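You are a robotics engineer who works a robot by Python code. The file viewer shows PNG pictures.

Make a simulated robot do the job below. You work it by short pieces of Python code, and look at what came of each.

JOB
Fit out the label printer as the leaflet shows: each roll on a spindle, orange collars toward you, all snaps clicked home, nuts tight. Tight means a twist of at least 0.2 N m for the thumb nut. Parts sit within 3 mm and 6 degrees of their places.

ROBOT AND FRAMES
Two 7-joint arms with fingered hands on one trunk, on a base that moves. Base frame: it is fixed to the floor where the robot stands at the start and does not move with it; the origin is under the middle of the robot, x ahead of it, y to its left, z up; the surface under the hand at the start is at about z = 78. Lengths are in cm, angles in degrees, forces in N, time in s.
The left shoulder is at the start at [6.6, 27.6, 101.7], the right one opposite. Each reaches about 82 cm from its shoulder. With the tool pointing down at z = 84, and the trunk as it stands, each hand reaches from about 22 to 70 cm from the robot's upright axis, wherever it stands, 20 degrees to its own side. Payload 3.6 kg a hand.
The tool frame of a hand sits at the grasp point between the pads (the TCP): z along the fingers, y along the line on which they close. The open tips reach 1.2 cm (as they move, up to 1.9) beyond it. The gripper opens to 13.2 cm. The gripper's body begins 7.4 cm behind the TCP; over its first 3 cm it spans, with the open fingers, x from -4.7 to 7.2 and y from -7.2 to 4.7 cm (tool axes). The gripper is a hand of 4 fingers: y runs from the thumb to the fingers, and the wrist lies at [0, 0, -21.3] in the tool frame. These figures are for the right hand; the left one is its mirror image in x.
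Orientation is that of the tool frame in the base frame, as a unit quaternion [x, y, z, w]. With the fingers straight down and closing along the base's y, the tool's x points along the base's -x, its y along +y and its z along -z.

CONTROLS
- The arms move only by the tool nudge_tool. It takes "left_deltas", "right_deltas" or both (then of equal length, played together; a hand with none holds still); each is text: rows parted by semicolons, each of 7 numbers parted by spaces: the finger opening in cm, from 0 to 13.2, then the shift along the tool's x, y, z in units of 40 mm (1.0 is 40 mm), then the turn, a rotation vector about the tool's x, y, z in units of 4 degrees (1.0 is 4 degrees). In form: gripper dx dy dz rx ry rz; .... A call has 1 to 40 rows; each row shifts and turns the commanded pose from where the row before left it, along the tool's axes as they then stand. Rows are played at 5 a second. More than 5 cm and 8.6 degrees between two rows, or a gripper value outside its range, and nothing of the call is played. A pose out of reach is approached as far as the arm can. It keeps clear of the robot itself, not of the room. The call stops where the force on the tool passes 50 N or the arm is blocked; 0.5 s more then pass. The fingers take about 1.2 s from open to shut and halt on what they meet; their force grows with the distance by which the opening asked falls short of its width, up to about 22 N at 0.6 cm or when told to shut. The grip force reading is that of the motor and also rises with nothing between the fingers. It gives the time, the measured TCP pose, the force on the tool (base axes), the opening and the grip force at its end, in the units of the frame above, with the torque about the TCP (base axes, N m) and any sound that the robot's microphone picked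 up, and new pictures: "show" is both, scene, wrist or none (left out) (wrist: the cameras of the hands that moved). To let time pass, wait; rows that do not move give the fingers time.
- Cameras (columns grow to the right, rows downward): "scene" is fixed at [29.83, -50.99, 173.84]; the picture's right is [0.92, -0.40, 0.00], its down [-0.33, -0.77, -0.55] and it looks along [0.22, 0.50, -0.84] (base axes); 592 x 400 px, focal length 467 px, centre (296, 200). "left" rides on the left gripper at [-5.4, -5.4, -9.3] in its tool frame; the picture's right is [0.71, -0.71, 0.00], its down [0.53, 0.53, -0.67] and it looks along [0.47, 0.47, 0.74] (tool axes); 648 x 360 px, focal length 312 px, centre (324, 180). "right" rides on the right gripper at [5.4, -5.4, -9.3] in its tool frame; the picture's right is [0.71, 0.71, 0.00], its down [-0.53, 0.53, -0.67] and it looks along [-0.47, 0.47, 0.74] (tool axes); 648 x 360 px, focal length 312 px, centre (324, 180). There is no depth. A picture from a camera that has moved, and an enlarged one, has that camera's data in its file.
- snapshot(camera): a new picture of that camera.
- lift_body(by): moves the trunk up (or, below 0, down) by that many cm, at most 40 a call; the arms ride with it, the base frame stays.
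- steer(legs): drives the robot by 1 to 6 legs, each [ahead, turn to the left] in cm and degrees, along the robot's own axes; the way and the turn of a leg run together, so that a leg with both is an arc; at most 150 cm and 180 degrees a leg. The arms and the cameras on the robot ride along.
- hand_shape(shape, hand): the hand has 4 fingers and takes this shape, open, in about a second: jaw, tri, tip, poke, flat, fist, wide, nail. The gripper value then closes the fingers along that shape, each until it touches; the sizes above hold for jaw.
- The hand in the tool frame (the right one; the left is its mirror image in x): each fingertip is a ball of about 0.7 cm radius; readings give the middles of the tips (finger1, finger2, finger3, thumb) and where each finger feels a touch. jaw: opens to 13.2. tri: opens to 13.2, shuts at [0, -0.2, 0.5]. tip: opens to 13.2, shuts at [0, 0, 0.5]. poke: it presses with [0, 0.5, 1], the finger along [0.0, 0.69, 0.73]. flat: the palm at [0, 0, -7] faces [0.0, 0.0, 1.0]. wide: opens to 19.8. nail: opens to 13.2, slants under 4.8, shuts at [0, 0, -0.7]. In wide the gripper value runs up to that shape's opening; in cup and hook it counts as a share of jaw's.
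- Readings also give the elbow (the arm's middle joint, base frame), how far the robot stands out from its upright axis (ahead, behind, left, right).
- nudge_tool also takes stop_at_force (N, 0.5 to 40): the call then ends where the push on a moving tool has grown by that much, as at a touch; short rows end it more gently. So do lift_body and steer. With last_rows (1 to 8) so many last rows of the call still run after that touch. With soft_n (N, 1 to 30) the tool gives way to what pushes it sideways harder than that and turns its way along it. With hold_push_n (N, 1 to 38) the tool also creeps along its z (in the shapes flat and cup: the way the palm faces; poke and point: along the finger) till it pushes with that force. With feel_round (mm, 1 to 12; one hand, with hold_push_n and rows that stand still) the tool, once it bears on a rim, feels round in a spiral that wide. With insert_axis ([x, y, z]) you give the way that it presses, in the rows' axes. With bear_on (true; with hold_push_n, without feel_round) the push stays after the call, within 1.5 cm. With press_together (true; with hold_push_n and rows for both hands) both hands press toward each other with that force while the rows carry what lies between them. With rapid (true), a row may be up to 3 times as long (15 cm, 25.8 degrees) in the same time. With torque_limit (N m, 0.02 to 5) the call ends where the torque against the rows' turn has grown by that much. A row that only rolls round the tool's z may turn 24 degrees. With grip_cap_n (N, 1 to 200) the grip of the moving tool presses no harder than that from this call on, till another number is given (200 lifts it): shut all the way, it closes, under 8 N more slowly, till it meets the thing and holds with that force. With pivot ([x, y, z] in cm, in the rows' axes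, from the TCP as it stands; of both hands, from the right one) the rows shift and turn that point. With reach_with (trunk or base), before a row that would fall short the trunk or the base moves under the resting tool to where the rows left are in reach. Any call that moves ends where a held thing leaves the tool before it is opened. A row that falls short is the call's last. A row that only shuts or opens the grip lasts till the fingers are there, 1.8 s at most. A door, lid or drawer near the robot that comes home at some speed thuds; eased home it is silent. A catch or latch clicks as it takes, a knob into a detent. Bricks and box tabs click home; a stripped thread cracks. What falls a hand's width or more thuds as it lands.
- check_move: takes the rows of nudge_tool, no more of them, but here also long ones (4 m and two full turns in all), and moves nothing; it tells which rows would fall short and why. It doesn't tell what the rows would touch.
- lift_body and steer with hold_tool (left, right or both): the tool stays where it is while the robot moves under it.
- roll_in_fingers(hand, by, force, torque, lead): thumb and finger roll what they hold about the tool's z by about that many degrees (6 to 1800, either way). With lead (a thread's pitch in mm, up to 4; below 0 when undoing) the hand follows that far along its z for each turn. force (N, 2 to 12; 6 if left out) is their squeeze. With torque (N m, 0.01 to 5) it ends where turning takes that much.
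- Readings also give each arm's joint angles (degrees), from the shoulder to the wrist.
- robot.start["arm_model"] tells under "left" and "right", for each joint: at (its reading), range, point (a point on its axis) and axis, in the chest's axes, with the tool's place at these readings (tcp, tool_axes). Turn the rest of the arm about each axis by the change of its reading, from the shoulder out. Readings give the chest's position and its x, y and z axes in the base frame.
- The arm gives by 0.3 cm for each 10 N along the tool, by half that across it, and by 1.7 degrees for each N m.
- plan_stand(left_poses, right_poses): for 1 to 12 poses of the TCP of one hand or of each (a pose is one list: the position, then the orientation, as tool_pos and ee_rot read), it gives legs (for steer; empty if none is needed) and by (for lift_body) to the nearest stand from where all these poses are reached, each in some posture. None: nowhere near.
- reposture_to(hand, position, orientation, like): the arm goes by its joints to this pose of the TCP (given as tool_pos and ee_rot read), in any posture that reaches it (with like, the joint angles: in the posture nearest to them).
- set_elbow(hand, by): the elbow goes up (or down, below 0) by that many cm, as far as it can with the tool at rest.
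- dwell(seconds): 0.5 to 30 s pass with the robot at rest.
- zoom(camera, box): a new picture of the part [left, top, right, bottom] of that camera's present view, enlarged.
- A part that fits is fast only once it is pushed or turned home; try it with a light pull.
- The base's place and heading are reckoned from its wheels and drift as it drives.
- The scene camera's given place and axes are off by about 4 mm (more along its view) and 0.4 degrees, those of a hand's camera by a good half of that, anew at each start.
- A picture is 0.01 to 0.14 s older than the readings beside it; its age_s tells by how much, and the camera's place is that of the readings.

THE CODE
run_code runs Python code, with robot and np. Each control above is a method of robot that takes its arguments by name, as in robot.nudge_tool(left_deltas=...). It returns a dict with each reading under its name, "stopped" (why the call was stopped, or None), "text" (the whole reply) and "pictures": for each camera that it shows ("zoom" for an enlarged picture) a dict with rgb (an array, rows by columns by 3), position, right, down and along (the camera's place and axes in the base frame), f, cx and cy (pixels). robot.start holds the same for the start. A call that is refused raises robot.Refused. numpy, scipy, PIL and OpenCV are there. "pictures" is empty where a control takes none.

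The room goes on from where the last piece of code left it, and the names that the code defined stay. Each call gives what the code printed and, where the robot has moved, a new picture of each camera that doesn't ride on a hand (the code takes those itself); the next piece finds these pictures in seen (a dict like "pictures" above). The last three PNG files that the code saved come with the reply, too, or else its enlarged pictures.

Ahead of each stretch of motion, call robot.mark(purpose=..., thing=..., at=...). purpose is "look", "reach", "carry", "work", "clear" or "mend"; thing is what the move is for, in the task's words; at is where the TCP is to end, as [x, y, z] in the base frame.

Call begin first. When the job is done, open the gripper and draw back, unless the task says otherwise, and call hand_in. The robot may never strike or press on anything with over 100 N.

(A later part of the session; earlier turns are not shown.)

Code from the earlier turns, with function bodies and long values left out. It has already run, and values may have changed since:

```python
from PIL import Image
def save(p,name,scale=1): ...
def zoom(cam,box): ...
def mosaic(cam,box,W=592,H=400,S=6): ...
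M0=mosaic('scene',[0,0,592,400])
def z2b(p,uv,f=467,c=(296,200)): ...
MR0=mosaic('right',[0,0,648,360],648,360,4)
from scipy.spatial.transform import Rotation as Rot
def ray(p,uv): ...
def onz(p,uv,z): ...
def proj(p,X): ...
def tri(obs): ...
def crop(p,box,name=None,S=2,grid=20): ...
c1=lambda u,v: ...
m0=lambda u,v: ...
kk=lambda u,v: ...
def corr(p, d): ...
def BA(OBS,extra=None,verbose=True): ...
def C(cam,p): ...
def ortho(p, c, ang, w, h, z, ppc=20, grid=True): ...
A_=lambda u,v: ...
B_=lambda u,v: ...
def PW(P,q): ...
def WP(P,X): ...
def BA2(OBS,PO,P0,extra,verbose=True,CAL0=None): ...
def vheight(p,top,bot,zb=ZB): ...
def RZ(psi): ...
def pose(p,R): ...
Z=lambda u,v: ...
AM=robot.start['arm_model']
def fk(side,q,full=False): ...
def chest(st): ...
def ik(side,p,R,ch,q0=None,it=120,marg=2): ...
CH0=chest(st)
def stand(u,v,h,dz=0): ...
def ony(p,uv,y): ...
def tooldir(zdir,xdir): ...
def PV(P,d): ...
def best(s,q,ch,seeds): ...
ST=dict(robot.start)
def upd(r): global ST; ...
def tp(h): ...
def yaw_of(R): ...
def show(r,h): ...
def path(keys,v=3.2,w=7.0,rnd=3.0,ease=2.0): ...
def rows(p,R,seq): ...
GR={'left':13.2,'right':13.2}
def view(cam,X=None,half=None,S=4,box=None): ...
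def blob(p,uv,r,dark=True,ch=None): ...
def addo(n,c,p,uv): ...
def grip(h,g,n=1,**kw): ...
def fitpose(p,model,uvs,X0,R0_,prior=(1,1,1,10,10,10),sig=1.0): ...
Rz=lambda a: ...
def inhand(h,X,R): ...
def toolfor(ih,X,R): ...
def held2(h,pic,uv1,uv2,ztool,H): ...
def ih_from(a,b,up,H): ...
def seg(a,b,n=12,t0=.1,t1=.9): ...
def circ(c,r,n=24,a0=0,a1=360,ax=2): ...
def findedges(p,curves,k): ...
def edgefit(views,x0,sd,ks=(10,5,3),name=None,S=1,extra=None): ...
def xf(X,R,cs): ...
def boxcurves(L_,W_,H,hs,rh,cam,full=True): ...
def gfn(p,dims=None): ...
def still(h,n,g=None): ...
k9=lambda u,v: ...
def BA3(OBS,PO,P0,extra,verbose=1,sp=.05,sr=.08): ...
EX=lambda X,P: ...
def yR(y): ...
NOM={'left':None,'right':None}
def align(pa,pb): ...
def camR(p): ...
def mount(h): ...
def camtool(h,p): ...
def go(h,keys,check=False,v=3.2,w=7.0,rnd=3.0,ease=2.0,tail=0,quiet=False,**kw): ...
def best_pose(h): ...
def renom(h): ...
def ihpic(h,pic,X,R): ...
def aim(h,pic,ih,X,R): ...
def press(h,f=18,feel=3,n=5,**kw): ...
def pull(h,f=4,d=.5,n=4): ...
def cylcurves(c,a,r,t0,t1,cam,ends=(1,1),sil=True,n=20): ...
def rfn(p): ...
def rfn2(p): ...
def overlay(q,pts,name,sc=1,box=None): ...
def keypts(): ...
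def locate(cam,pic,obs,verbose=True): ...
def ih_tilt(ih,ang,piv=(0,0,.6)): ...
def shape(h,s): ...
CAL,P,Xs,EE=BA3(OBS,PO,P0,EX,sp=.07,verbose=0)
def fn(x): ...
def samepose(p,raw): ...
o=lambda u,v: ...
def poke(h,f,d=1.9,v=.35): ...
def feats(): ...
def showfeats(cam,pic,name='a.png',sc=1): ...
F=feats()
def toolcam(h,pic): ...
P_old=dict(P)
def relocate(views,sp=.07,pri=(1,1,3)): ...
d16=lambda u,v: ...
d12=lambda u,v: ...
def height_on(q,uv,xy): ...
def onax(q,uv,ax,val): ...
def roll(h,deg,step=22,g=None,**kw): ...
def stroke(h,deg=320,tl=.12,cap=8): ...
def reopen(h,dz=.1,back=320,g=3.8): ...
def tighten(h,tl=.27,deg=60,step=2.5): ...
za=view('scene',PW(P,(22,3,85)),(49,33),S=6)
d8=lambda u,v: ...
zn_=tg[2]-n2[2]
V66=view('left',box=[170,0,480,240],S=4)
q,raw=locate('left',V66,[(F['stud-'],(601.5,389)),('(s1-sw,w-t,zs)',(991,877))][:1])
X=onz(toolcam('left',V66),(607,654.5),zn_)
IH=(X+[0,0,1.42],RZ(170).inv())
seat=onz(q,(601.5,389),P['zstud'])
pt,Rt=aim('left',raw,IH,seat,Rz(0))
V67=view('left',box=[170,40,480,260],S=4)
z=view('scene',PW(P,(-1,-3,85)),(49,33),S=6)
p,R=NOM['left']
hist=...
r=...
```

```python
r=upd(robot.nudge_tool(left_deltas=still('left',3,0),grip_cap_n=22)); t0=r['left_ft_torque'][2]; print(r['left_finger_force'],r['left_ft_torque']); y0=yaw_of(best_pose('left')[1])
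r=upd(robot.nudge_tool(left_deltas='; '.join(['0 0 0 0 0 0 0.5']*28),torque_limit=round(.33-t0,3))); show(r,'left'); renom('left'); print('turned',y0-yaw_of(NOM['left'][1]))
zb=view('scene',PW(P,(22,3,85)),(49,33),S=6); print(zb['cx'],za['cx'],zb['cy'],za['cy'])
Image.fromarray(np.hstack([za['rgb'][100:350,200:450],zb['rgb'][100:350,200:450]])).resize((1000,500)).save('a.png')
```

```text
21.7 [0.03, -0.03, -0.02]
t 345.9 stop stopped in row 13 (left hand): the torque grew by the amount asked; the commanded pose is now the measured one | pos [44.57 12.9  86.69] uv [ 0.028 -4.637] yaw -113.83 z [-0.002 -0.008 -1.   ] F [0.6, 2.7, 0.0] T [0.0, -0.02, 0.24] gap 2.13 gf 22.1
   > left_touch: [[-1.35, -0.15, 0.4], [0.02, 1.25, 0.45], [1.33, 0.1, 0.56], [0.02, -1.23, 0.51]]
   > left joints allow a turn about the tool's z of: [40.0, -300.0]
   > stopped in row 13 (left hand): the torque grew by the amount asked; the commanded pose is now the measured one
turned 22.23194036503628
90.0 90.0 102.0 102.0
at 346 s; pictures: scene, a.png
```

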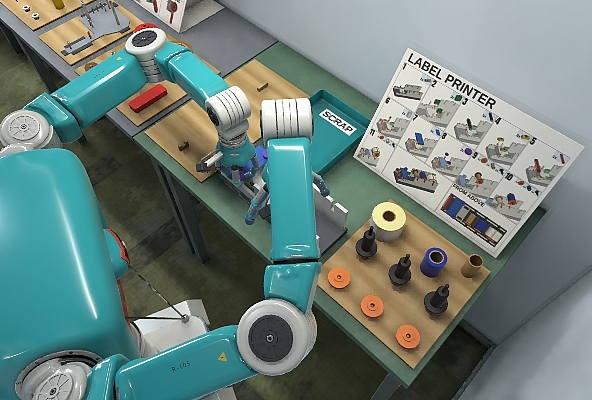

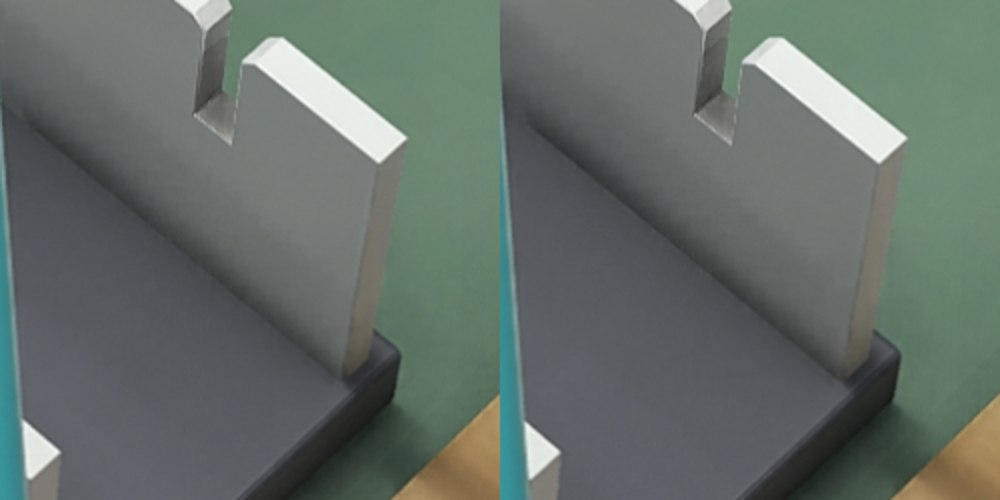

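```python
T0=dict(P_old); S0=C('scene',M0); R0=C('right',MR0)
Sx=view('scene',box=[300,185,500,375],S=6); Sq=C('scene',Sx); Rx_=view('right',box=[0,0,260,220],S=4); Rq=C('right',Rx_)
def vc(c,r,z0,z1,cam,ends=(0,1),n=14): return cylcurves([c[0],c[1],0],(0,0,1),r,z0,z1,cam,ends,n=n)
def spfn(p,idx):
    def fn(x):
        cs=[]
        for i in idx:
            c=x[2*i:2*i+2]; zf,rf,rb,zb_,ra,zt_=x[6:12]
            cs+=[circ((c[0],c[1],zf),rf,30)]+vc(c,rb,zf+1.5,zb_,p['position'],(0,0))+vc(c,ra,zb_+1.2,zt_,p['position'],(0,0),6)+[circ((c[0],c[1],zt_),ra*.85,12)]
        return cs
    return fn
zt0=Xs['s2'][2]; cs=[onz(S0,Z(*q),zt0)[:2] for q in[(483,266),(765,485),(1072,719)]]; print(cs,zt0,Xs['col'],Xs['roll'],Xs['blue'])
x,sd,m,fr=edgefit([(Sq,spfn(Sq,[0,1,2]))],[*np.ravel(cs),82.5,2.4,1.15,88,.4,zt0],[.1]*6+[.5,.2,.1,.5,.05,.02],ks=(8,5,3),name='a.png',S=1.5); print(x,m,fr); SP=x
def rollfn(p):
    def fn(x): return [circ((x[0],x[1],x[2]),x[3],40),circ((x[0],x[1],x[2]),x[4],24)]+vc(x,x[3],78.95,x[2],p['position'],(1,0))
    return fn
RL={}
for n,q,r_,ri in[('label',(617,178),3.7,1.27),('ribbon',(987,497),2.3,1.27),('core',(1295,525),1.5,1.27)]:
    c=onz(S0,Z(*q),84.5); x,sd,m,fr=edgefit([(Sq,rollfn(Sq))],[*c,r_,ri],[.3,.3,.3,.3,.1],ks=(8,5,3)); print(n,x,m,fr,WP(T0,x[:3])); RL[n]=x
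CO=[]
for q in[(227,652),(487,873),(767,1111)]:
    c=onz(S0,Z(*q),Xs['col'][2])
    fn=lambda x:[circ((x[0],x[1],x[2]),x[3],30),circ((x[0],x[1],x[4]),x[5],40)]+cylcurves([x[0],x[1],0],(0,0,1),x[5],x[6],x[4],Sq['position'],(1,0),False)
    x,sd,m,fr=edgefit([(Sq,fn)],[*c,1.1,c[2]-.3,2.4,c[2]-1],[.2,.2,.01,.1,.2,.1,.3],ks=(6,4,3),name='b.png',S=3); print(x,m,fr); CO.append(x)
```

```text
[array([ 64.107, -13.784]), array([ 67.482, -22.337]), array([ 70.951, -30.863])] 90.6966827705267 [ 55.686 -17.117  80.637] [71.562 -9.996 84.531] [ 75.571 -22.894  84.536]
[ 64.113 -13.744  67.532 -22.304  70.96  -30.86   82.079   2.394   1.229  88.      0.379  90.699] 0.353043746653129 0.9227642276422764
label [71.676 -9.878 84.237  3.759  1.302] 0.2270578752571052 0.9 [31.341 11.989 84.237]
ribbon [ 75.586 -22.94   84.453   2.287   1.299] 0.14929466863334662 1.0 [44.92  10.758 84.453]
core [ 82.694 -27.09   84.534   1.546   1.297] 0.20265287864332632 0.9666666666666667 [51.417 15.811 84.534]
[ 55.687 -17.143  80.636   1.061  80.389   2.383  79.619] 0.17544163080308223 0.9181818181818182
[ 59.105 -25.694  80.636   1.059  80.384   2.376  79.608] 0.11320074225536944 0.9363636363636364
[ 62.521 -34.237  80.636   1.061  80.382   2.38   79.609] 0.12145919867480492 0.9727272727272728
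at 346 s; pictures: a.png, b.png
```

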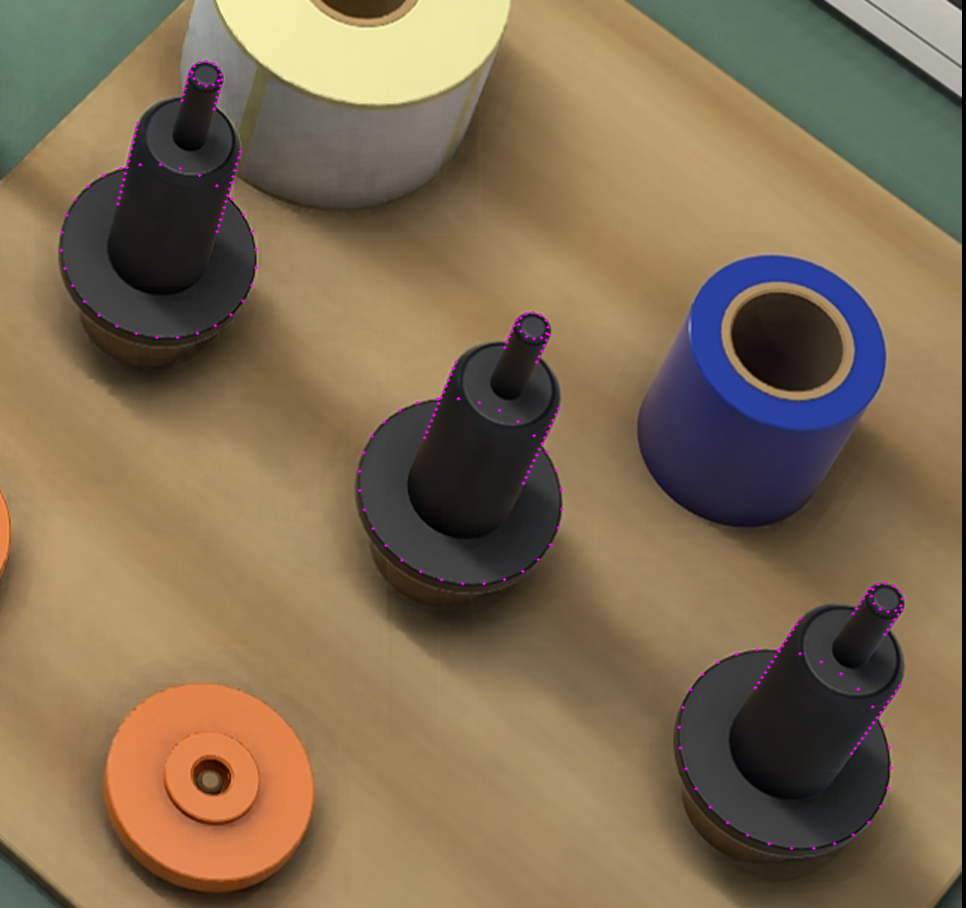

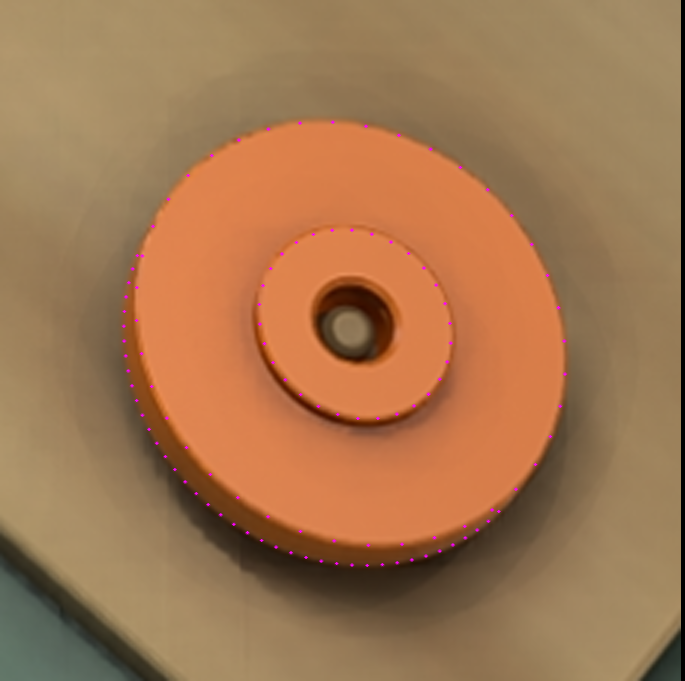

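```python
def oblique_pick(T,c,h,th,az,flip=False):
    """az: heading of the approach, degrees left of straight ahead (v)"""
    d=PV(T,(-np.sin(np.radians(az)),np.cos(np.radians(az)),0)); t=np.radians(th); z=d*np.sin(t)-np.array([0,0,1])*np.cos(t)
    R=tooldir(z,(0,0,1 if flip else -1)); return np.r_[c[:2],h]-.5*z,R
def oblique_place(Pp,u,zax,th,phi,off=0,flip=False):
    t=np.radians(th); f=np.radians(phi); rh=PV(Pp,(np.sin(f),0,np.cos(f))); z=PV(Pp,(0,1,0))*np.cos(t)-rh*np.sin(t)
    R=tooldir(z,-rh if flip else rh); return PW(Pp,(u,-off,zax))-.5*z,R
SPc=[SP[0:2],SP[2:4],SP[4:6]]
def standT(u,v,h,dz):
    X=PW(T0,(u,v,0)); Rz_=Rot.from_euler('z',h,degrees=True).as_matrix(); return X+Rz_@(CH0[0]+[.27,.28,dz]),Rz_@CH0[1]
rng=np.random.default_rng(0)
def sols(p,R,ch,n=10):
    out=[]; rg=np.array(AM['right']['range'])
    for i in range(n):
        q0=np.array([rng.uniform(30,120),rng.uniform(0,80),rng.uniform(-80,0),rng.uniform(60,130),rng.uniform(40,140),rng.uniform(-110,-20),rng.uniform(-160,160)])
        q,e,el=ik('right',p,R,ch,q0,it=60,marg=4)
        if e<.1 and el[2]>92: out.append((q,el))
    return out
for cand in [(12,-45,22,10),(12,-45,22,18),(6,-44,22,20),(16,-46,22,12)]:
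    ch=standT(*cand); print(cand)
    for n,(p,R) in {'core':(np.r_[RL['core'][:2],84],RZ(22)),'coreHi':(np.r_[RL['core'][:2],94],RZ(22)),'col1':(np.r_[CO[0][:2],80.5],RZ(22)),
        'pick3':oblique_pick(T0,SPc[2],85,40,20),'pick1':oblique_pick(T0,SPc[0],85,40,20),
        'pl1':oblique_place(P,7.8,86.6,40,0),'pl2':oblique_place(P,13.8,86.6,40,0),'pl3':oblique_place(P,21.2,85.6,38,30),'pl3Hi':oblique_place(P,21.2,94,38,30)}.items():
        s=sols(p,R,ch); print('  ',n,[(int(q[3]),int(q[5]),int(q[6]),int(el[2])) for q,el in s[:6]])
```

```text
(12, -45, 22, 10)
   core [(57, -78, -72, 110), (56, -106, -81, 99), (57, -89, -73, 106), (56, -96, -75, 103), (56, -96, -75, 103), (57, -89, -73, 106)]
   coreHi [(58, -95, -72, 112), (58, -96, -72, 112), (58, -100, -72, 110), (58, -98, -72, 111), (58, -88, -72, 115), (58, -99, -72, 110)]
   col1 [(120, -108, -21, 94), (120, -106, -20, 95), (120, -103, -18, 96), (120, -109, -21, 93), (121, -79, -11, 107), (120, -92, -14, 101)]
   pick3 [(122, -22, -38, 117), (121, -35, -56, 111), (122, -26, -46, 115), (120, -56, -72, 100), (122, -34, -55, 111), (122, -28, -48, 114)]
   pick1 [(130, -71, -33, 100), (131, -58, -15, 109), (130, -70, -32, 100), (131, -53, -6, 113), (131, -61, -18, 107), (130, -75, -39, 96)]
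   pl1 [(109, -82, -132, 118), (109, -95, -144, 111)]
   pl2 [(120, -98, -146, 110)]
   pl3 [(137, -79, -106, 115), (137, -80, -114, 112), (137, -81, -133, 104), (137, -81, -136, 104)]
   pl3Hi []
(12, -45, 22, 18)
   core [(50, -73, -75, 113), (49, -85, -77, 108), (49, -86, -78, 108), (50, -71, -75, 114), (49, -84, -77, 109), (50, -74, -75, 112)]
   coreHi [(58, -91, -72, 115), (58, -92, -72, 114), (57, -97, -74, 112), (58, -76, -73, 121), (58, -69, -76, 124), (58, -88, -72, 116)]
   col1 [(114, -84, -17, 105), (113, -111, -38, 93), (113, -102, -29, 97), (114, -87, -19, 104), (113, -89, -20, 103), (114, -65, -9, 114)]
   pick3 [(115, -18, -4, 122), (114, -43, -70, 106), (114, -53, -80, 101), (116, -23, -34, 118), (114, -39, -65, 109), (114, -48, -75, 104)]
   pick1 [(123, -69, -46, 98), (124, -51, -2, 115), (122, -73, -55, 95), (123, -65, -39, 101), (124, -57, -18, 110), (122, -76, -63, 92)]
   pl1 [(101, -102, -167, 102), (101, -96, -150, 110), (101, -86, -135, 117), (101, -92, -143, 113), (101, -76, -124, 122), (101, -91, -142, 114)]
   pl2 [(112, -86, -129, 119), (113, -99, -156, 107), (112, -82, -124, 121), (112, -101, 163, 92), (112, -87, -131, 118), (112, -94, -143, 113)]
   pl3 [(127, -77, -126, 109), (127, -73, -151, 100), (127, -72, -157, 98), (126, -79, -106, 115)]
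   pl3Hi [(137, -79, -109, 122), (138, -82, -145, 108), (137, -83, -162, 101), (137, -83, -159, 102)]
(6, -44, 22, 20)
   core [(42, -80, -86, 110), (43, -71, -85, 114), (43, -70, -85, 114), (42, -87, -89, 108), (42, -79, -86, 111), (43, -73, -85, 113)]
   coreHi [(54, -70, -83, 123), (53, -91, -81, 115), (53, -92, -81, 114), (53, -92, -81, 115), (53, -91, -81, 115), (54, -71, -83, 123)]
   col1 [(115, -74, -22, 110), (115, -73, -21, 111), (115, -87, -29, 104), (115, -77, -23, 109), (115, -68, -19, 113), (115, -82, -26, 107)]
   pick3 [(106, -40, -89, 107), (107, -25, -74, 114), (108, -10, -36, 121), (107, -27, -77, 113), (108, -103, 168, 101), (106, -53, -98, 101)]
   pick1 [(121, -64, -63, 98), (123, -50, -30, 109), (122, -64, -62, 98), (123, -44, -11, 116), (121, -66, -65, 97), (121, -68, -69, 95)]
   pl1 [(111, -96, -146, 111), (111, -99, -153, 108), (111, -100, -159, 106), (111, -98, 161, 93), (111, -93, -139, 114), (111, -100, -159, 106)]
   pl2 [(120, -97, -151, 110), (120, -98, 168, 95), (120, -98, 168, 95), (120, -87, -124, 120), (120, -98, 168, 95), (120, -96, 159, 93)]
   pl3 [(129, -67, -135, 108), (128, -55, 161, 92), (129, -68, -133, 108), (129, -64, -147, 104), (128, -56, 168, 93), (128, -56, 167, 93)]
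   pl3Hi []
(16, -46, 22, 12)
   core [(54, -97, -74, 103), (54, -95, -73, 103), (54, -87, -70, 107), (54, -83, -69, 108), (54, -83, -69, 108), (55, -79, -69, 110)]
   coreHi [(57, -103, -70, 109), (57, -100, -69, 110), (57, -104, -70, 109), (57, -99, -69, 111), (57, -102, -69, 109), (57, -105, -71, 108)]
   col1 [(115, -64, -5, 114), (115, -91, -12, 102), (114, -111, -22, 92), (114, -103, -18, 96), (115, -81, -9, 107), (115, -86, -11, 104)]
   pick3 [(121, -61, -68, 98), (121, -70, -76, 93), (122, -47, -55, 106), (123, -31, -33, 115), (122, -41, -48, 109), (122, -42, -49, 109)]
   pick1 [(126, -72, -28, 101), (126, -70, -25, 102), (126, -61, -11, 109), (126, -71, -27, 101), (126, -66, -18, 106), (126, -73, -29, 100)]
   pl1 [(97, -98, -156, 107), (97, -107, 168, 92), (97, -97, -154, 108), (97, -80, -136, 118), (97, -107, 168, 92), (97, -107, 168, 92)]
   pl2 [(110, -79, -130, 120), (110, -84, -134, 118), (110, -103, -160, 104), (110, -79, -129, 120)]
   pl3 [(129, -78, -100, 117), (129, -82, -162, 93)]
   pl3Hi [(137, -83, -126, 115), (136, -91, -154, 101), (136, -91, -152, 102), (137, -88, -144, 106)]
at 346 s; pictures: none, as the robot has not moved
```

```python
s=robot.snapshot(camera='scene')['pictures']['scene']; save(s,'a.png',2)
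Image.open('leaf.png').save('b.png')
for k in ST:
    if k!='text': print(k,ST[k])
```

```text
stopped stopped in row 13 (left hand): the torque grew by the amount asked; the commanded pose is now the measured one
time 345.9
left_tool_pos [44.57, 12.9, 86.69]
left_ee_rot [0.838, 0.546, -0.003, 0.003]
left_contact_force [0.6, 2.7, 0.0]
left_ft_torque [0.0, -0.02, 0.24]
left_finger_gap 2.13
left_finger_force 22.1
left_shape jaw
left_fingertips [[-1.64, 0.03, 0.47], [-0.01, 1.62, 0.52], [1.64, -0.01, 0.55], [-0.03, -1.64, 0.56]]
left_joint angles [90.4, 47.4, -62.1, 105.2, -84.3, 98.3, -126.7]
left_elbow [35.3, 40.17, 103.67]
right_tool_pos [47.48, -9.07, 103.15]
right_ee_rot [0.001, 1.0, 0.0, -0.001]
right_contact_force [-0.1, -0.2, -0.3]
right_ft_torque [0.01, 0.01, -0.01]
right_finger_gap 13.18
right_finger_force 0.0
right_shape jaw
right_fingertips [[7.17, -0.08, 0.53], [0.02, 7.11, 0.49], [-7.17, 0.09, 0.39], [0.06, -7.31, 0.49]]
right_joint angles [108.6, 37.8, -54.6, 78.8, 103.1, -115.0, -19.9]
right_elbow [35.75, -32.36, 111.86]
trunk travel left (down, up) [-27.4, 40.1]
robot x, y, heading [-0.27, -0.28, -0.0]
stands out [55.5, 26.0, 46.2, 39.8]
chest position [2.54, 0.14, 99.69]
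chest axes [[0.9931, 0.0, -0.1171], [0.0, 1.0, -0.0002], [0.1171, 0.0002, 0.9931]]
pictures {'scene': {'position': array([ 29.83, -50.99, 173.84]), 'right': array([ 0.918, -0.397,  0.   ]), 'down': array([-0.333, -0.768, -0.547]), 'along': array([ 0.217,  0.502, -0.837]), 'f': 467.2, 'cx': 296.0, 'cy': 200.0, 'age_s': 0.1, 'rgb': array([[[223, 194, 148],
        [210, 178, 131],
        [199, 167, 119],
        ...,
        [173, 184, 193],
        [173, 184, 193],
        [173, 184, 193]],

       [[242, 217, 179],
        [222, 193, 151],
        [218, 187, 141],
        ...,
        [173, 184, 193],
        [173, 184, 193],
        [172, 183, 191]],

       [[ 36,  20,   0],
        [215, 194, 162],
        [230, 203, 162],
        ...,
        [173, 184, 192],
        [173, 183, 192],
        [173, 183, 192]],

       ...,

       [[ 41, 101, 107],
        [ 40, 100, 106],
        [ 41, 100, 106],
        ...,
        [164, 173, 177],
        [163, 172, 177],
        [163, 172, 176]],

       [[ 43, 101, 106],
        [ 42, 100, 106],
        [ 42, 101, 106],
        ...,
        [164, 173, 178],
        [162, 171, 176],
        [163, 172, 177]],

       [[ 48, 103, 109],
        [ 48, 104, 109],
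        [ 48, 105, 110],
        ...,
        [165, 173, 178],
        [165, 173, 178],
        [163, 171, 176]]], shape=(400, 592, 3), dtype=uint8)}, 'right': {'position': array([ 42.08, -14.62, 112.82]), 'right': array([-0.709,  0.705, -0.   ]), 'down': array([0.525, 0.528, 0.668]), 'along': array([ 0.471,  0.473, -0.744]), 'f': 312.1, 'cx': 324.0, 'cy': 180.0, 'age_s': 0.109, 'rgb': array([[[105,  83,  57],
        [110,  87,  60],
        [115,  92,  63],
        ...,
        [ 97,  95,  69],
        [ 96,  94,  68],
        [ 98,  96,  71]],

       [[103,  81,  55],
        [107,  84,  57],
        [111,  88,  60],
        ...,
        [ 95,  93,  68],
        [ 96,  94,  69],
        [ 97,  95,  70]],

       [[102,  81,  54],
        [104,  82,  55],
        [109,  87,  59],
        ...,
        [ 93,  91,  66],
        [ 95,  94,  68],
        [ 97,  96,  71]],

       ...,

       [[166, 161, 151],
        [166, 161, 151],
        [166, 161, 151],
        ...,
        [226, 215, 205],
        [225, 215, 205],
        [222, 212, 202]],

       [[167, 161, 150],
        [167, 161, 151],
        [166, 161, 151],
        ...,
        [224, 214, 203],
        [225, 215, 204],
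        [224, 214, 203]],

       [[166, 160, 149],
        [167, 161, 150],
        [167, 162, 151],
        ...,
        [225, 215, 204],
        [224, 215, 203],
        [224, 214, 203]]], shape=(360, 648, 3), dtype=uint8)}, 'left': {'position': array([ 38.9 ,  19.96, 114.  ]), 'right': array([-0.707, -0.707, -0.   ]), 'down': array([-0.525,  0.525,  0.67 ]), 'along': array([-0.473,  0.474, -0.743]), 'f': 312.1, 'cx': 324.0, 'cy': 180.0, 'age_s': 0.088, 'rgb': array([[[203, 174, 121],
        [203, 175, 121],
        [203, 175, 121],
        ...,
        [ 92,  46,  44],
        [ 97,  50,  48],
        [102,  54,  51]],

       [[201, 173, 119],
        [204, 177, 123],
        [204, 176, 122],
        ...,
        [ 93,  47,  44],
        [ 96,  49,  46],
        [101,  52,  49]],

       [[201, 174, 119],
        [204, 176, 122],
        [204, 176, 122],
        ...,
        [ 94,  47,  44],
        [ 98,  50,  47],
        [101,  52,  48]],

       ...,

       [[109, 110, 108],
        [ 96,  94,  89],
        [ 86,  79,  71],
        ...,
        [ 24,  37,  60],
        [ 23,  36,  59],
        [ 24,  38,  61]],

       [[107, 109, 110],
        [100,  99,  97],
        [ 89,  83,  76],
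        ...,
        [ 24,  37,  60],
        [ 24,  37,  60],
        [ 23,  36,  60]],

       [[105, 107, 109],
        [102, 101, 101],
        [ 94,  88,  84],
        ...,
        [ 24,  36,  60],
        [ 23,  36,  59],
        [ 24,  37,  61]]], shape=(360, 648, 3), dtype=uint8)}}
arm_model {'left': {'at': [101.05, 73.35, -43.14, 117.1, -53.73, 115.22, -11.02], 'range': [[-66.0, 170.0], [-23.0, 147.0], [-147.0, 147.0], [2.0, 144.0], [-164.0, 164.0], [-115.0, 115.0], [-172.0, 172.0]], 'point': [[1.88, 21.45, 0.14], [3.85, 27.55, 2.43], [8.97, 34.68, 5.69], [22.11, 49.55, 15.26], [25.21, 42.54, 21.15], [27.6, 25.15, 29.83], [28.24, 25.15, 24.37]], 'axis': [[0.0003, -0.9553, -0.2955], [-0.1927, -0.2901, 0.9374], [-0.5461, -0.762, -0.348], [0.7266, -0.2242, -0.6494], [-0.1223, 0.888, -0.4433], [0.9749, 0.1911, 0.1139], [-0.1161, 0.0001, 0.9932]], 'slides': [False, False, False, False, False, False, False], 'tcp': [30.07, 25.15, 8.69], 'tool_axes': [[-0.9932, 0.0, -0.1161], [0.0, 1.0, -0.0001], [0.1161, -0.0001, -0.9932]]}, 'right': {'at': [108.97, 37.72, -54.58, 78.35, 103.26, -115.21, -20.09], 'range': [[-66.0, 170.0], [-23.0, 147.0], [-147.0, 147.0], [2.0, 144.0], [-164.0, 164.0], [-115.0, 115.0], [-172.0, 172.0]], 'point': [[1.88, -21.46, 0.14], [3.78, -27.48, 2.69], [12.07, -29.77, 6.39], [31.64, -32.45, 16.15], [36.5, -25.85, 21.28], [41.56, -9.2, 30.27], [42.21, -9.21, 24.81]], 'axis': [[-0.0003, -0.9553, 0.2955], [0.326, -0.2794, -0.9031], [0.8852, -0.2451, 0.3954], [-0.458, -0.3104, 0.833], [0.2585, 0.8501, 0.4589], [0.9329, -0.343, 0.1098], [0.1167, -0.0004, -0.9932]], 'slides': [False, False, False, False, False, False, False], 'tcp': [44.05, -9.21, 9.12], 'tool_axes': [[-0.9932, -0.0006, -0.1167], [-0.0006, 1.0, -0.0005], [0.1167, -0.0004, -0.9932]]}}
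left joints allow a turn about the tool's z of [40.0, -300.0]
left_mean force [0.3, 0.34, 0.13]
left_touch [[-1.35, -0.15, 0.4], [0.02, 1.25, 0.45], [1.33, 0.1, 0.56], [0.02, -1.23, 0.51]]
right_mean force [-0.13, -0.14, -0.13]
stopped in row 7 (left hand) the force on the tool changed by as much as was asked; the commanded pose now lies on the row's line, as far along as the tool got
the left tool went since the first touch [-0.02, 0.03, -0.61]
heard snap
stopped in row 5 (left hand) it sank and bears again, or is held from two sides; the commanded pose is now the measured one
stopped in row 6 (left hand) the force on the tool changed by as much as was asked; the commanded pose now lies on the row's line, as far along as the tool got
stopped in row 8 (left hand) the torque grew by the amount asked; the commanded pose is now the measured one
fingers rolled 360.0
strokes 6
stopped in row 10 (left hand) the torque grew by the amount asked; the commanded pose is now the measured one
stopped in row 14 (left hand) the torque grew by the amount asked; the commanded pose is now the measured one
stopped in row 13 (left hand) the torque grew by the amount asked; the commanded pose is now the measured one
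at 346 s; pictures: a.png
```

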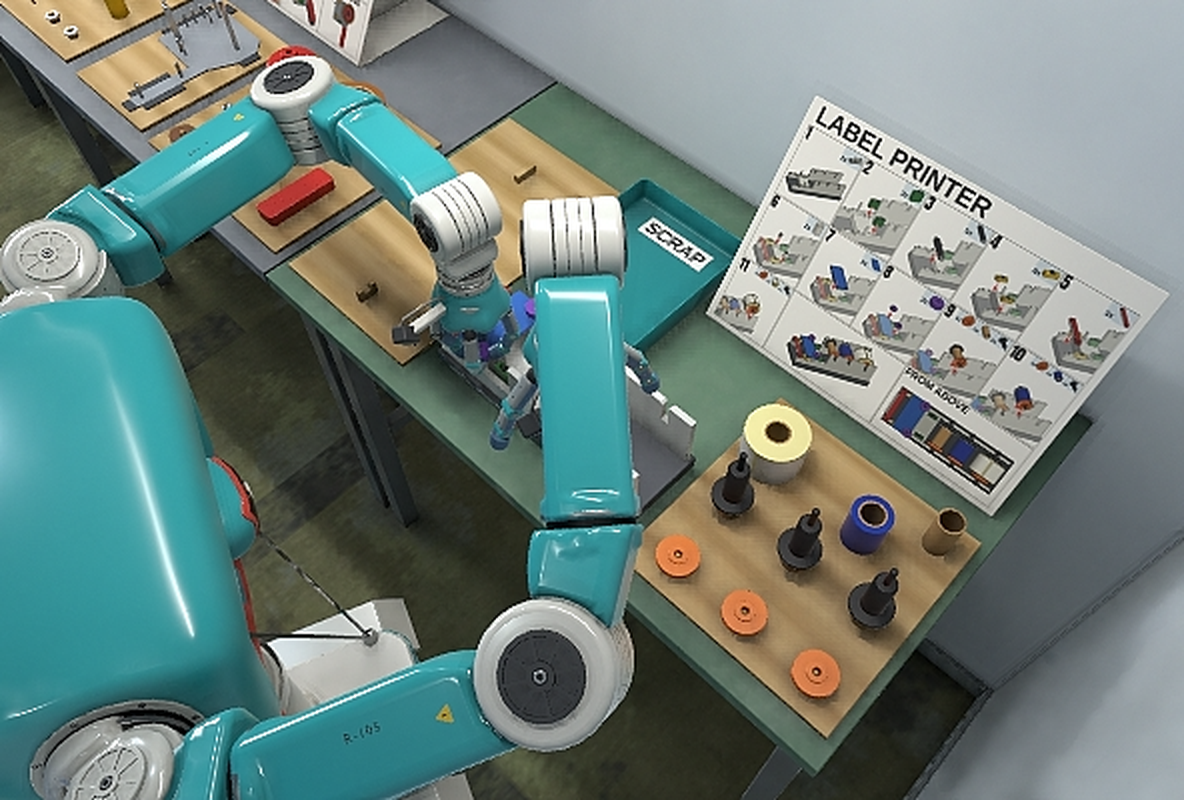

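View /workdir/runs/start0/leaf.png

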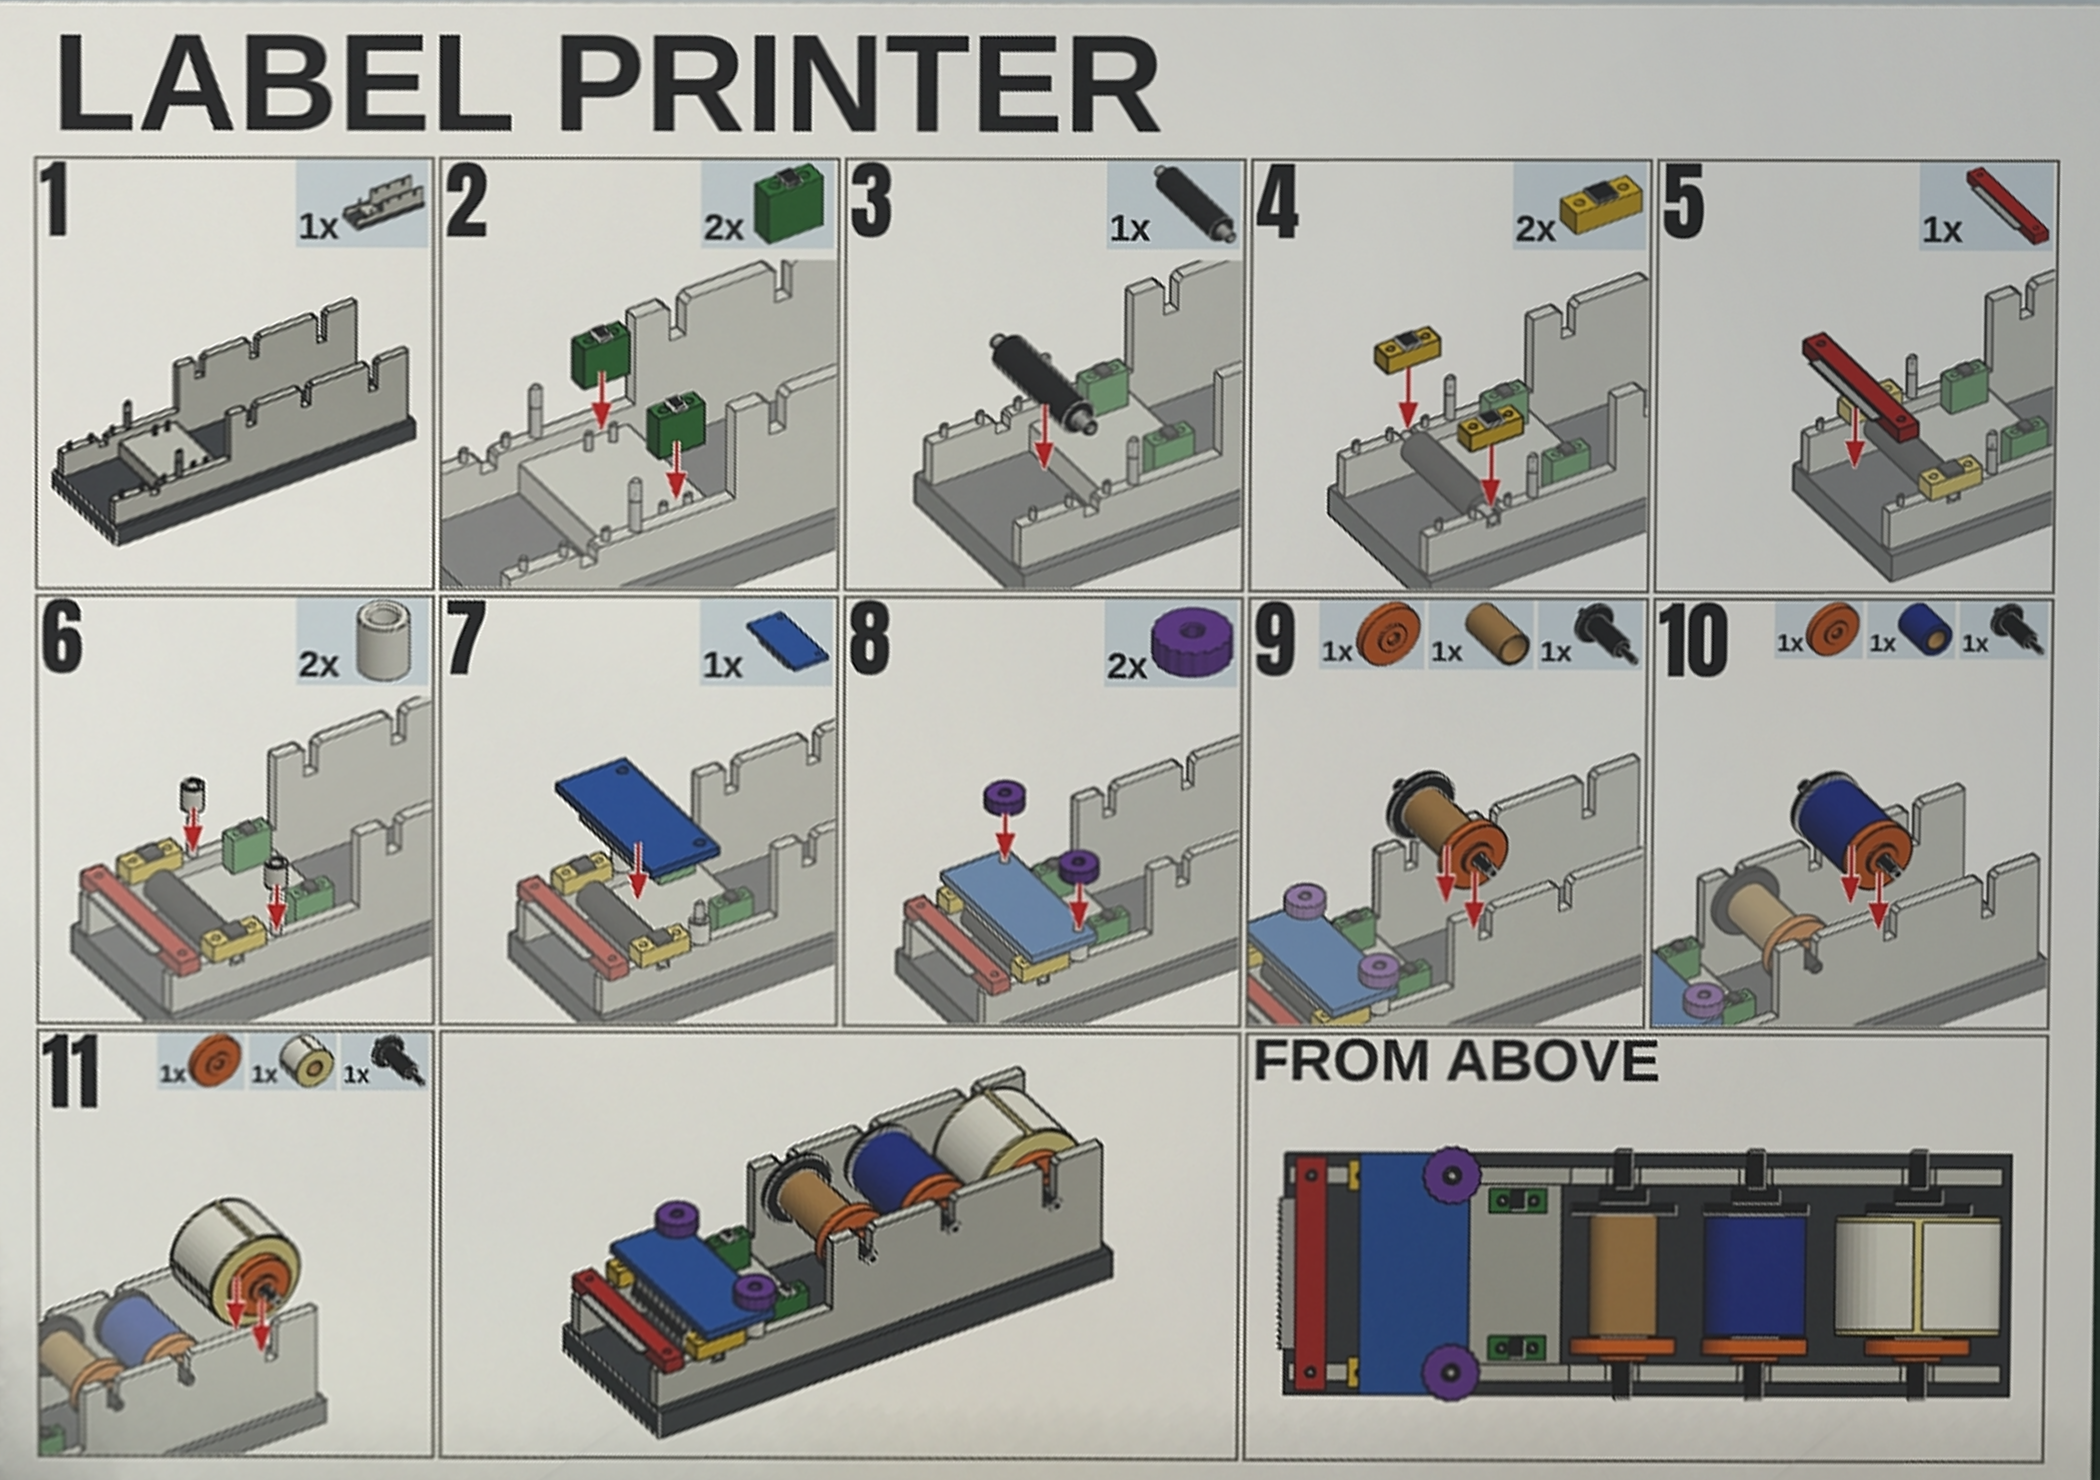

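```python
park=np.array([31.,30.,103.])
robot.mark(purpose='clear',thing='thumb nut',at=park.tolist())
grip('left',3.8,grip_cap_n=200)
renom('left'); p,R=NOM['left']; y=yaw_of(R)
keys=[(p+[0,0,5],RZ(y),3.8),(p+[-3,4,12],RZ(y+35),4.5),(park,RZ(-10),6)]
go('left',keys,check=True,w=8)
go('left',keys,w=8)
```

```text
t 347.6 stop None | pos [44.53 12.93 86.7 ] uv [-0.014 -4.664] yaw -114.34 z [-0.001 -0.006 -1.   ] F [0.0, 0.5, 0.1] T [-0.01, 0.03, -0.02] gap 3.94 gf 0.0
   > left_mean force: [0.27, 0.53, -0.48]
   > right_mean force: [-0.01, -0.14, 0.09]
   > left joints allow a turn about the tool's z of: [40.0, -300.0]
   tips [[-2.5, -0.05, 0.49], [0.04, 2.59, 0.46], [2.58, -0.06, 0.55], [-0.06, -2.52, 0.53]]
17 rows: every row is in reach
t 351.2 stop None | pos [ 30.99  29.98 102.84] uv [-20.759 -11.271] yaw -10.10 z [ 0.006 -0.005 -1.   ] F [0.4, 0.4, 0.3] T [0.01, -0.02, 0.0] gap 5.98 gf 0.1
   > left joints allow a turn about the tool's z of: [140.0, -210.0]
   err [-0.01  -0.006 -0.046] [-0.27  -0.306 -0.106] rows 17 q [111.7, 91.7, -61.8, 125.0, -50.4, 105.4, -34.3]
at 351 s; pictures: scene
```

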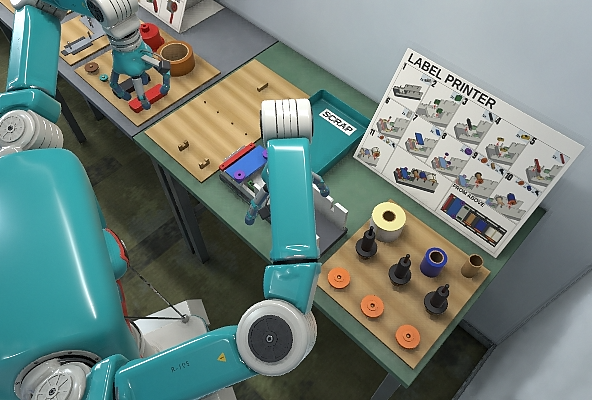

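```python
renom('right'); print(NOM['right'][0], GR)
print(RL,SPc,CO,{k:P[k] for k in P if k in('x','y','yaw','s1','s2','s3','zs','zs3')})
print(type(RL),type(SPc),type(CO))
print(robot.check_move(right_deltas='13.2 0 0 1 0 0 0')['text'])
```

```text
[ 47.481  -9.167 103.189] {'left': 6.0, 'right': 13.2}
{'label': array([71.676, -9.878, 84.237,  3.759,  1.302]), 'ribbon': array([ 75.586, -22.94 ,  84.453,   2.287,   1.299]), 'core': array([ 82.694, -27.09 ,  84.534,   1.546,   1.297])} [array([ 64.113, -13.744]), array([ 67.532, -22.304]), array([ 70.96, -30.86])] [array([ 55.687, -17.143,  80.636,   1.061,  80.389,   2.383,  79.619]), array([ 59.105, -25.694,  80.636,   1.059,  80.384,   2.376,  79.608]), array([ 62.521, -34.237,  80.636,   1.061,  80.382,   2.38 ,  79.609])] {'x': np.float64(48.89511391011449), 'y': np.float64(14.572372982195427), 'yaw': np.float64(20.78841699639672), 's1': np.float64(7.817512704752635), 's2': np.float64(13.8266685436053), 's3': np.float64(21.22011553126102), 'zs': np.float64(86.25280405832008), 'zs3': np.float64(85.24865038755277)}
<class 'dict'> <class 'list'> <class 'list'>
every row is in reach
right fingertips at the last pose, as now bent (base frame): [[40.2, -9.2, 98.8], [47.4, -2.0, 98.8], [54.6, -9.2, 98.8], [47.4, -16.5, 98.8]]
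at 351 s; pictures: scene
```

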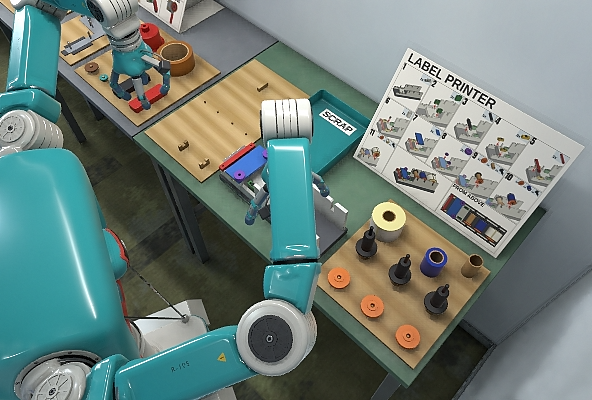

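```python
def swingtwist(Ra,Rb,s,sign):
    za,zb=Ra.apply([0,0,1]),Rb.apply([0,0,1]); ax=np.cross(za,zb); an=np.arctan2(np.linalg.norm(ax),za@zb); ax/=np.linalg.norm(ax)+1e-12
    Sw=Rot.from_rotvec(ax*an); tw=((Sw*Ra).inv()*Rb).as_rotvec()[2]
    if tw*sign<0: tw+=sign*2*np.pi
    return Rot.from_rotvec(ax*an*s)*Ra*Rot.from_rotvec([0,0,tw*s]),np.degrees(tw)
ASM={'core':dict(k=2,u='s1',zax=86.65,phi=0,h=85.1,az=20,th=40),'ribbon':dict(k=1,u='s2',zax=86.65,phi=0,h=85.1,az=20,th=40),'label':dict(k=0,u='s3',zax=85.65,phi=30,h=84.85,az=20,th=38)}
def seqfor(n,yaw=22,sign=1):
    a=ASM[n]; r=RL[n][:2]; s=SPc[a['k']]; c=CO[a['k']][:2]; R=RZ(yaw); X=lambda xy,z:np.r_[xy,z]
    pp,Rp=oblique_pick(T0,s,a['h'],a['th'],a['az']); pl,Rl=oblique_place(P,P[a['u']],a['zax'],a['th'],a['phi'])
    out=[('abv',X(r,93),R),('grip',X(r,84),R),('lift',X(r,97),R),('absp',X(s,97),R),('dn',X(s,87),R),('up',X(s,93),R),('abco',X(c,86),R),('co',X(c,80.5),R),('lco',X(c,93),R),('absp',X(s,93),R),('press',X(s,88.5),R),('up',X(s,94),R),
      ('pre',pp-6*Rp.apply([0,0,1]),Rp),('pick',pp,Rp),('lift',pp+[0,0,5],Rp)]
    A=pp+[0,0,14]; B=pl+[0,0,10]
    for t in(0,.25,.5,.75,1): out.append(('roll%.2f'%t,A+(B-A)*t,swingtwist(Rp,Rl,t,sign)[0]))
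    out+=[('hover',pl+[0,0,4],Rl),('place',pl,Rl),('back',pl-7*Rl.apply([0,0,1]),Rl)]
    return out
for n in ASM:
    s=seqfor(n); print(n,swingtwist(s[13][2],s[-1][2],1,1)[1],swingtwist(s[13][2],s[-1][2],1,-1)[1])
def emu(stand,seq):
    u,v,h,dz=stand; Xs=PW(T0,(u,v,0)); Ri=Rz(-h); p,R=NOM['right']
    S=[(Ri.apply(x-Xs)+[-.27,-.28,-dz],Ri*r,13.2) for _,x,r in seq]
    return robot.check_move(right_deltas=rows(p,R,S))['text'].split('right fingertips')[0].strip()
def myik(stand,seq,verbose=True):
    ch=standT(*stand); q=np.array(ST['right_joint angles'],float); rg=np.array(AM['right']['range']); worst=99
    for nm,x,r in seq:
        q,e,el=ik('right',x,r,ch,q,marg=1); m=np.minimum(q-rg[:,0],rg[:,1]-q)
        if verbose: print('%-9s'%nm,q.round(0),'e %.2f'%e,'elbow',el.round(0),'marg %.0f j%d'%(m.min(),m.argmin()+1))
for sg in(1,-1):
    print('sign',sg); myik((13,-45,22,17),seqfor('core',22,sg))
```

```text
core 195.03129075364814 -164.96870924635186
ribbon 195.03129075364814 -164.96870924635186
label 216.03900353734466 -143.96099646265534
sign 1
abv       [ 76.  55. -61.  59.  84. -89. -71.] e 0.00 elbow [ 59. -44. 115.] marg 26 j6
grip      [ 69.  49. -63.  52.  81. -80. -74.] e 0.01 elbow [ 59. -42. 111.] marg 35 j6
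lift      [ 79.  56. -60.  60.  85. -93. -71.] e 0.01 elbow [ 59. -44. 117.] marg 22 j6
absp      [ 68.  76. -56. 101.  91. -91. -51.] e 0.00 elbow [ 55. -55. 118.] marg 24 j6
dn        [ 59.  71. -60.  98.  83. -80. -51.] e 0.00 elbow [ 55. -54. 114.] marg 35 j6
up        [ 64.  75. -58. 100.  87. -86. -51.] e 0.01 elbow [ 55. -55. 116.] marg 29 j6
abco      [ 51.  83. -60. 118.  80. -74. -41.] e 0.01 elbow [ 51. -59. 116.] marg 26 j4
co        [ 47.  78. -63. 114.  73. -70. -41.] e 0.01 elbow [ 51. -59. 113.] marg 30 j4
lco       [ 57.  88. -56. 122.  89. -80. -42.] e 0.00 elbow [ 50. -60. 119.] marg 22 j4
absp      [ 64.  75. -57. 100.  87. -86. -51.] e 0.00 elbow [ 55. -55. 116.] marg 29 j6
press     [ 60.  72. -59.  98.  84. -82. -51.] e 0.00 elbow [ 55. -54. 114.] marg 33 j6
up        [ 65.  75. -57. 100.  88. -88. -51.] e 0.01 elbow [ 55. -55. 117.] marg 27 j6
pre       [ 31.  99. -52. 127.  47. -27. -43.] e 0.01 elbow [ 44. -64. 121.] marg 17 j4
pick      [ 33.  86. -54. 118.  45. -31. -46.] e 0.00 elbow [ 47. -62. 115.] marg 26 j4
lift      [ 38.  93. -53. 122.  54. -33. -49.] e 0.01 elbow [ 47. -63. 118.] marg 22 j4
roll0.00  [ 47. 102. -50. 126.  73. -37. -57.] e 0.02 elbow [ 45. -63. 124.] marg 18 j4
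roll0.25  [ 49.  80. -44. 138.  48. -66.  16.] e 0.00 elbow [ 51. -59. 115.] marg 6 j4
roll0.50  [ 52.  48. -46. 138.  30. -98.  68.] e 0.00 elbow [ 55. -46. 104.] marg 6 j4
roll0.75  [  55.   21.  -53.  128.   10. -114.  114.] e 0.02 elbow [ 53. -32.  99.] marg 1 j6
roll1.00  [  50.   -6.  -52.  108.  -17. -114.  149.] e 0.02 elbow [ 43. -22.  95.] marg 1 j6
hover     [  44.   -4.  -57.  104.  -19. -106.  154.] e 0.01 elbow [ 42. -24.  92.] marg 9 j6
place     [  41.   -2.  -60.  100.  -20. -100.  158.] e 0.00 elbow [ 41. -26.  91.] marg 14 j7
back      [  41.   -5.  -63.  111.  -23. -113.  155.] e 0.02 elbow [ 40. -24.  91.] marg 2 j6
sign -1
abv       [ 76.  55. -61.  59.  84. -89. -71.] e 0.00 elbow [ 59. -44. 115.] marg 26 j6
grip      [ 69.  49. -63.  52.  81. -80. -74.] e 0.01 elbow [ 59. -42. 111.] marg 35 j6
lift      [ 79.  56. -60.  60.  85. -93. -71.] e 0.01 elbow [ 59. -44. 117.] marg 22 j6
absp      [ 68.  76. -56. 101.  91. -91. -51.] e 0.00 elbow [ 55. -55. 118.] marg 24 j6
dn        [ 59.  71. -60.  98.  83. -80. -51.] e 0.00 elbow [ 55. -54. 114.] marg 35 j6
up        [ 64.  75. -58. 100.  87. -86. -51.] e 0.01 elbow [ 55. -55. 116.] marg 29 j6
abco      [ 51.  83. -60. 118.  80. -74. -41.] e 0.01 elbow [ 51. -59. 116.] marg 26 j4
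co        [ 47.  78. -63. 114.  73. -70. -41.] e 0.01 elbow [ 51. -59. 113.] marg 30 j4
lco       [ 57.  88. -56. 122.  89. -80. -42.] e 0.00 elbow [ 50. -60. 119.] marg 22 j4
absp      [ 64.  75. -57. 100.  87. -86. -51.] e 0.00 elbow [ 55. -55. 116.] marg 29 j6
press     [ 60.  72. -59.  98.  84. -82. -51.] e 0.00 elbow [ 55. -54. 114.] marg 33 j6
up        [ 65.  75. -57. 100.  88. -88. -51.] e 0.01 elbow [ 55. -55. 117.] marg 27 j6
pre       [ 31.  99. -52. 127.  47. -27. -43.] e 0.01 elbow [ 44. -64. 121.] marg 17 j4
pick      [ 33.  86. -54. 118.  45. -31. -46.] e 0.00 elbow [ 47. -62. 115.] marg 26 j4
lift      [ 38.  93. -53. 122.  54. -33. -49.] e 0.01 elbow [ 47. -63. 118.] marg 22 j4
roll0.00  [ 47. 102. -50. 126.  73. -37. -57.] e 0.02 elbow [ 45. -63. 124.] marg 18 j4
roll0.25  [ 56.  83. -53. 138.  48. -63. -71.] e 0.00 elbow [ 51. -59. 117.] marg 6 j4
roll0.50  [ 71.  59. -67. 139.  36. -87. -94.] e 0.00 elbow [ 58. -47. 114.] marg 5 j4
roll0.75  [  87.   35.  -82.  128.   36.  -98. -119.] e 0.02 elbow [ 60. -32. 116.] marg 16 j4
roll1.00  [ 102.   13.  -91.  109.   44.  -98. -148.] e 0.00 elbow [ 54. -19. 120.] marg 17 j6
hover     [  97.   10.  -97.  105.   38.  -95. -145.] e 0.01 elbow [ 54. -18. 116.] marg 20 j6
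place     [  93.    7. -101.  101.   34.  -92. -144.] e 0.00 elbow [ 53. -18. 114.] marg 23 j6
back      [  96.    6.  -96.  111.   39. -103. -140.] e 0.02 elbow [ 53. -17. 115.] marg 12 j6
at 351 s; pictures: none, as the robot has not moved
```

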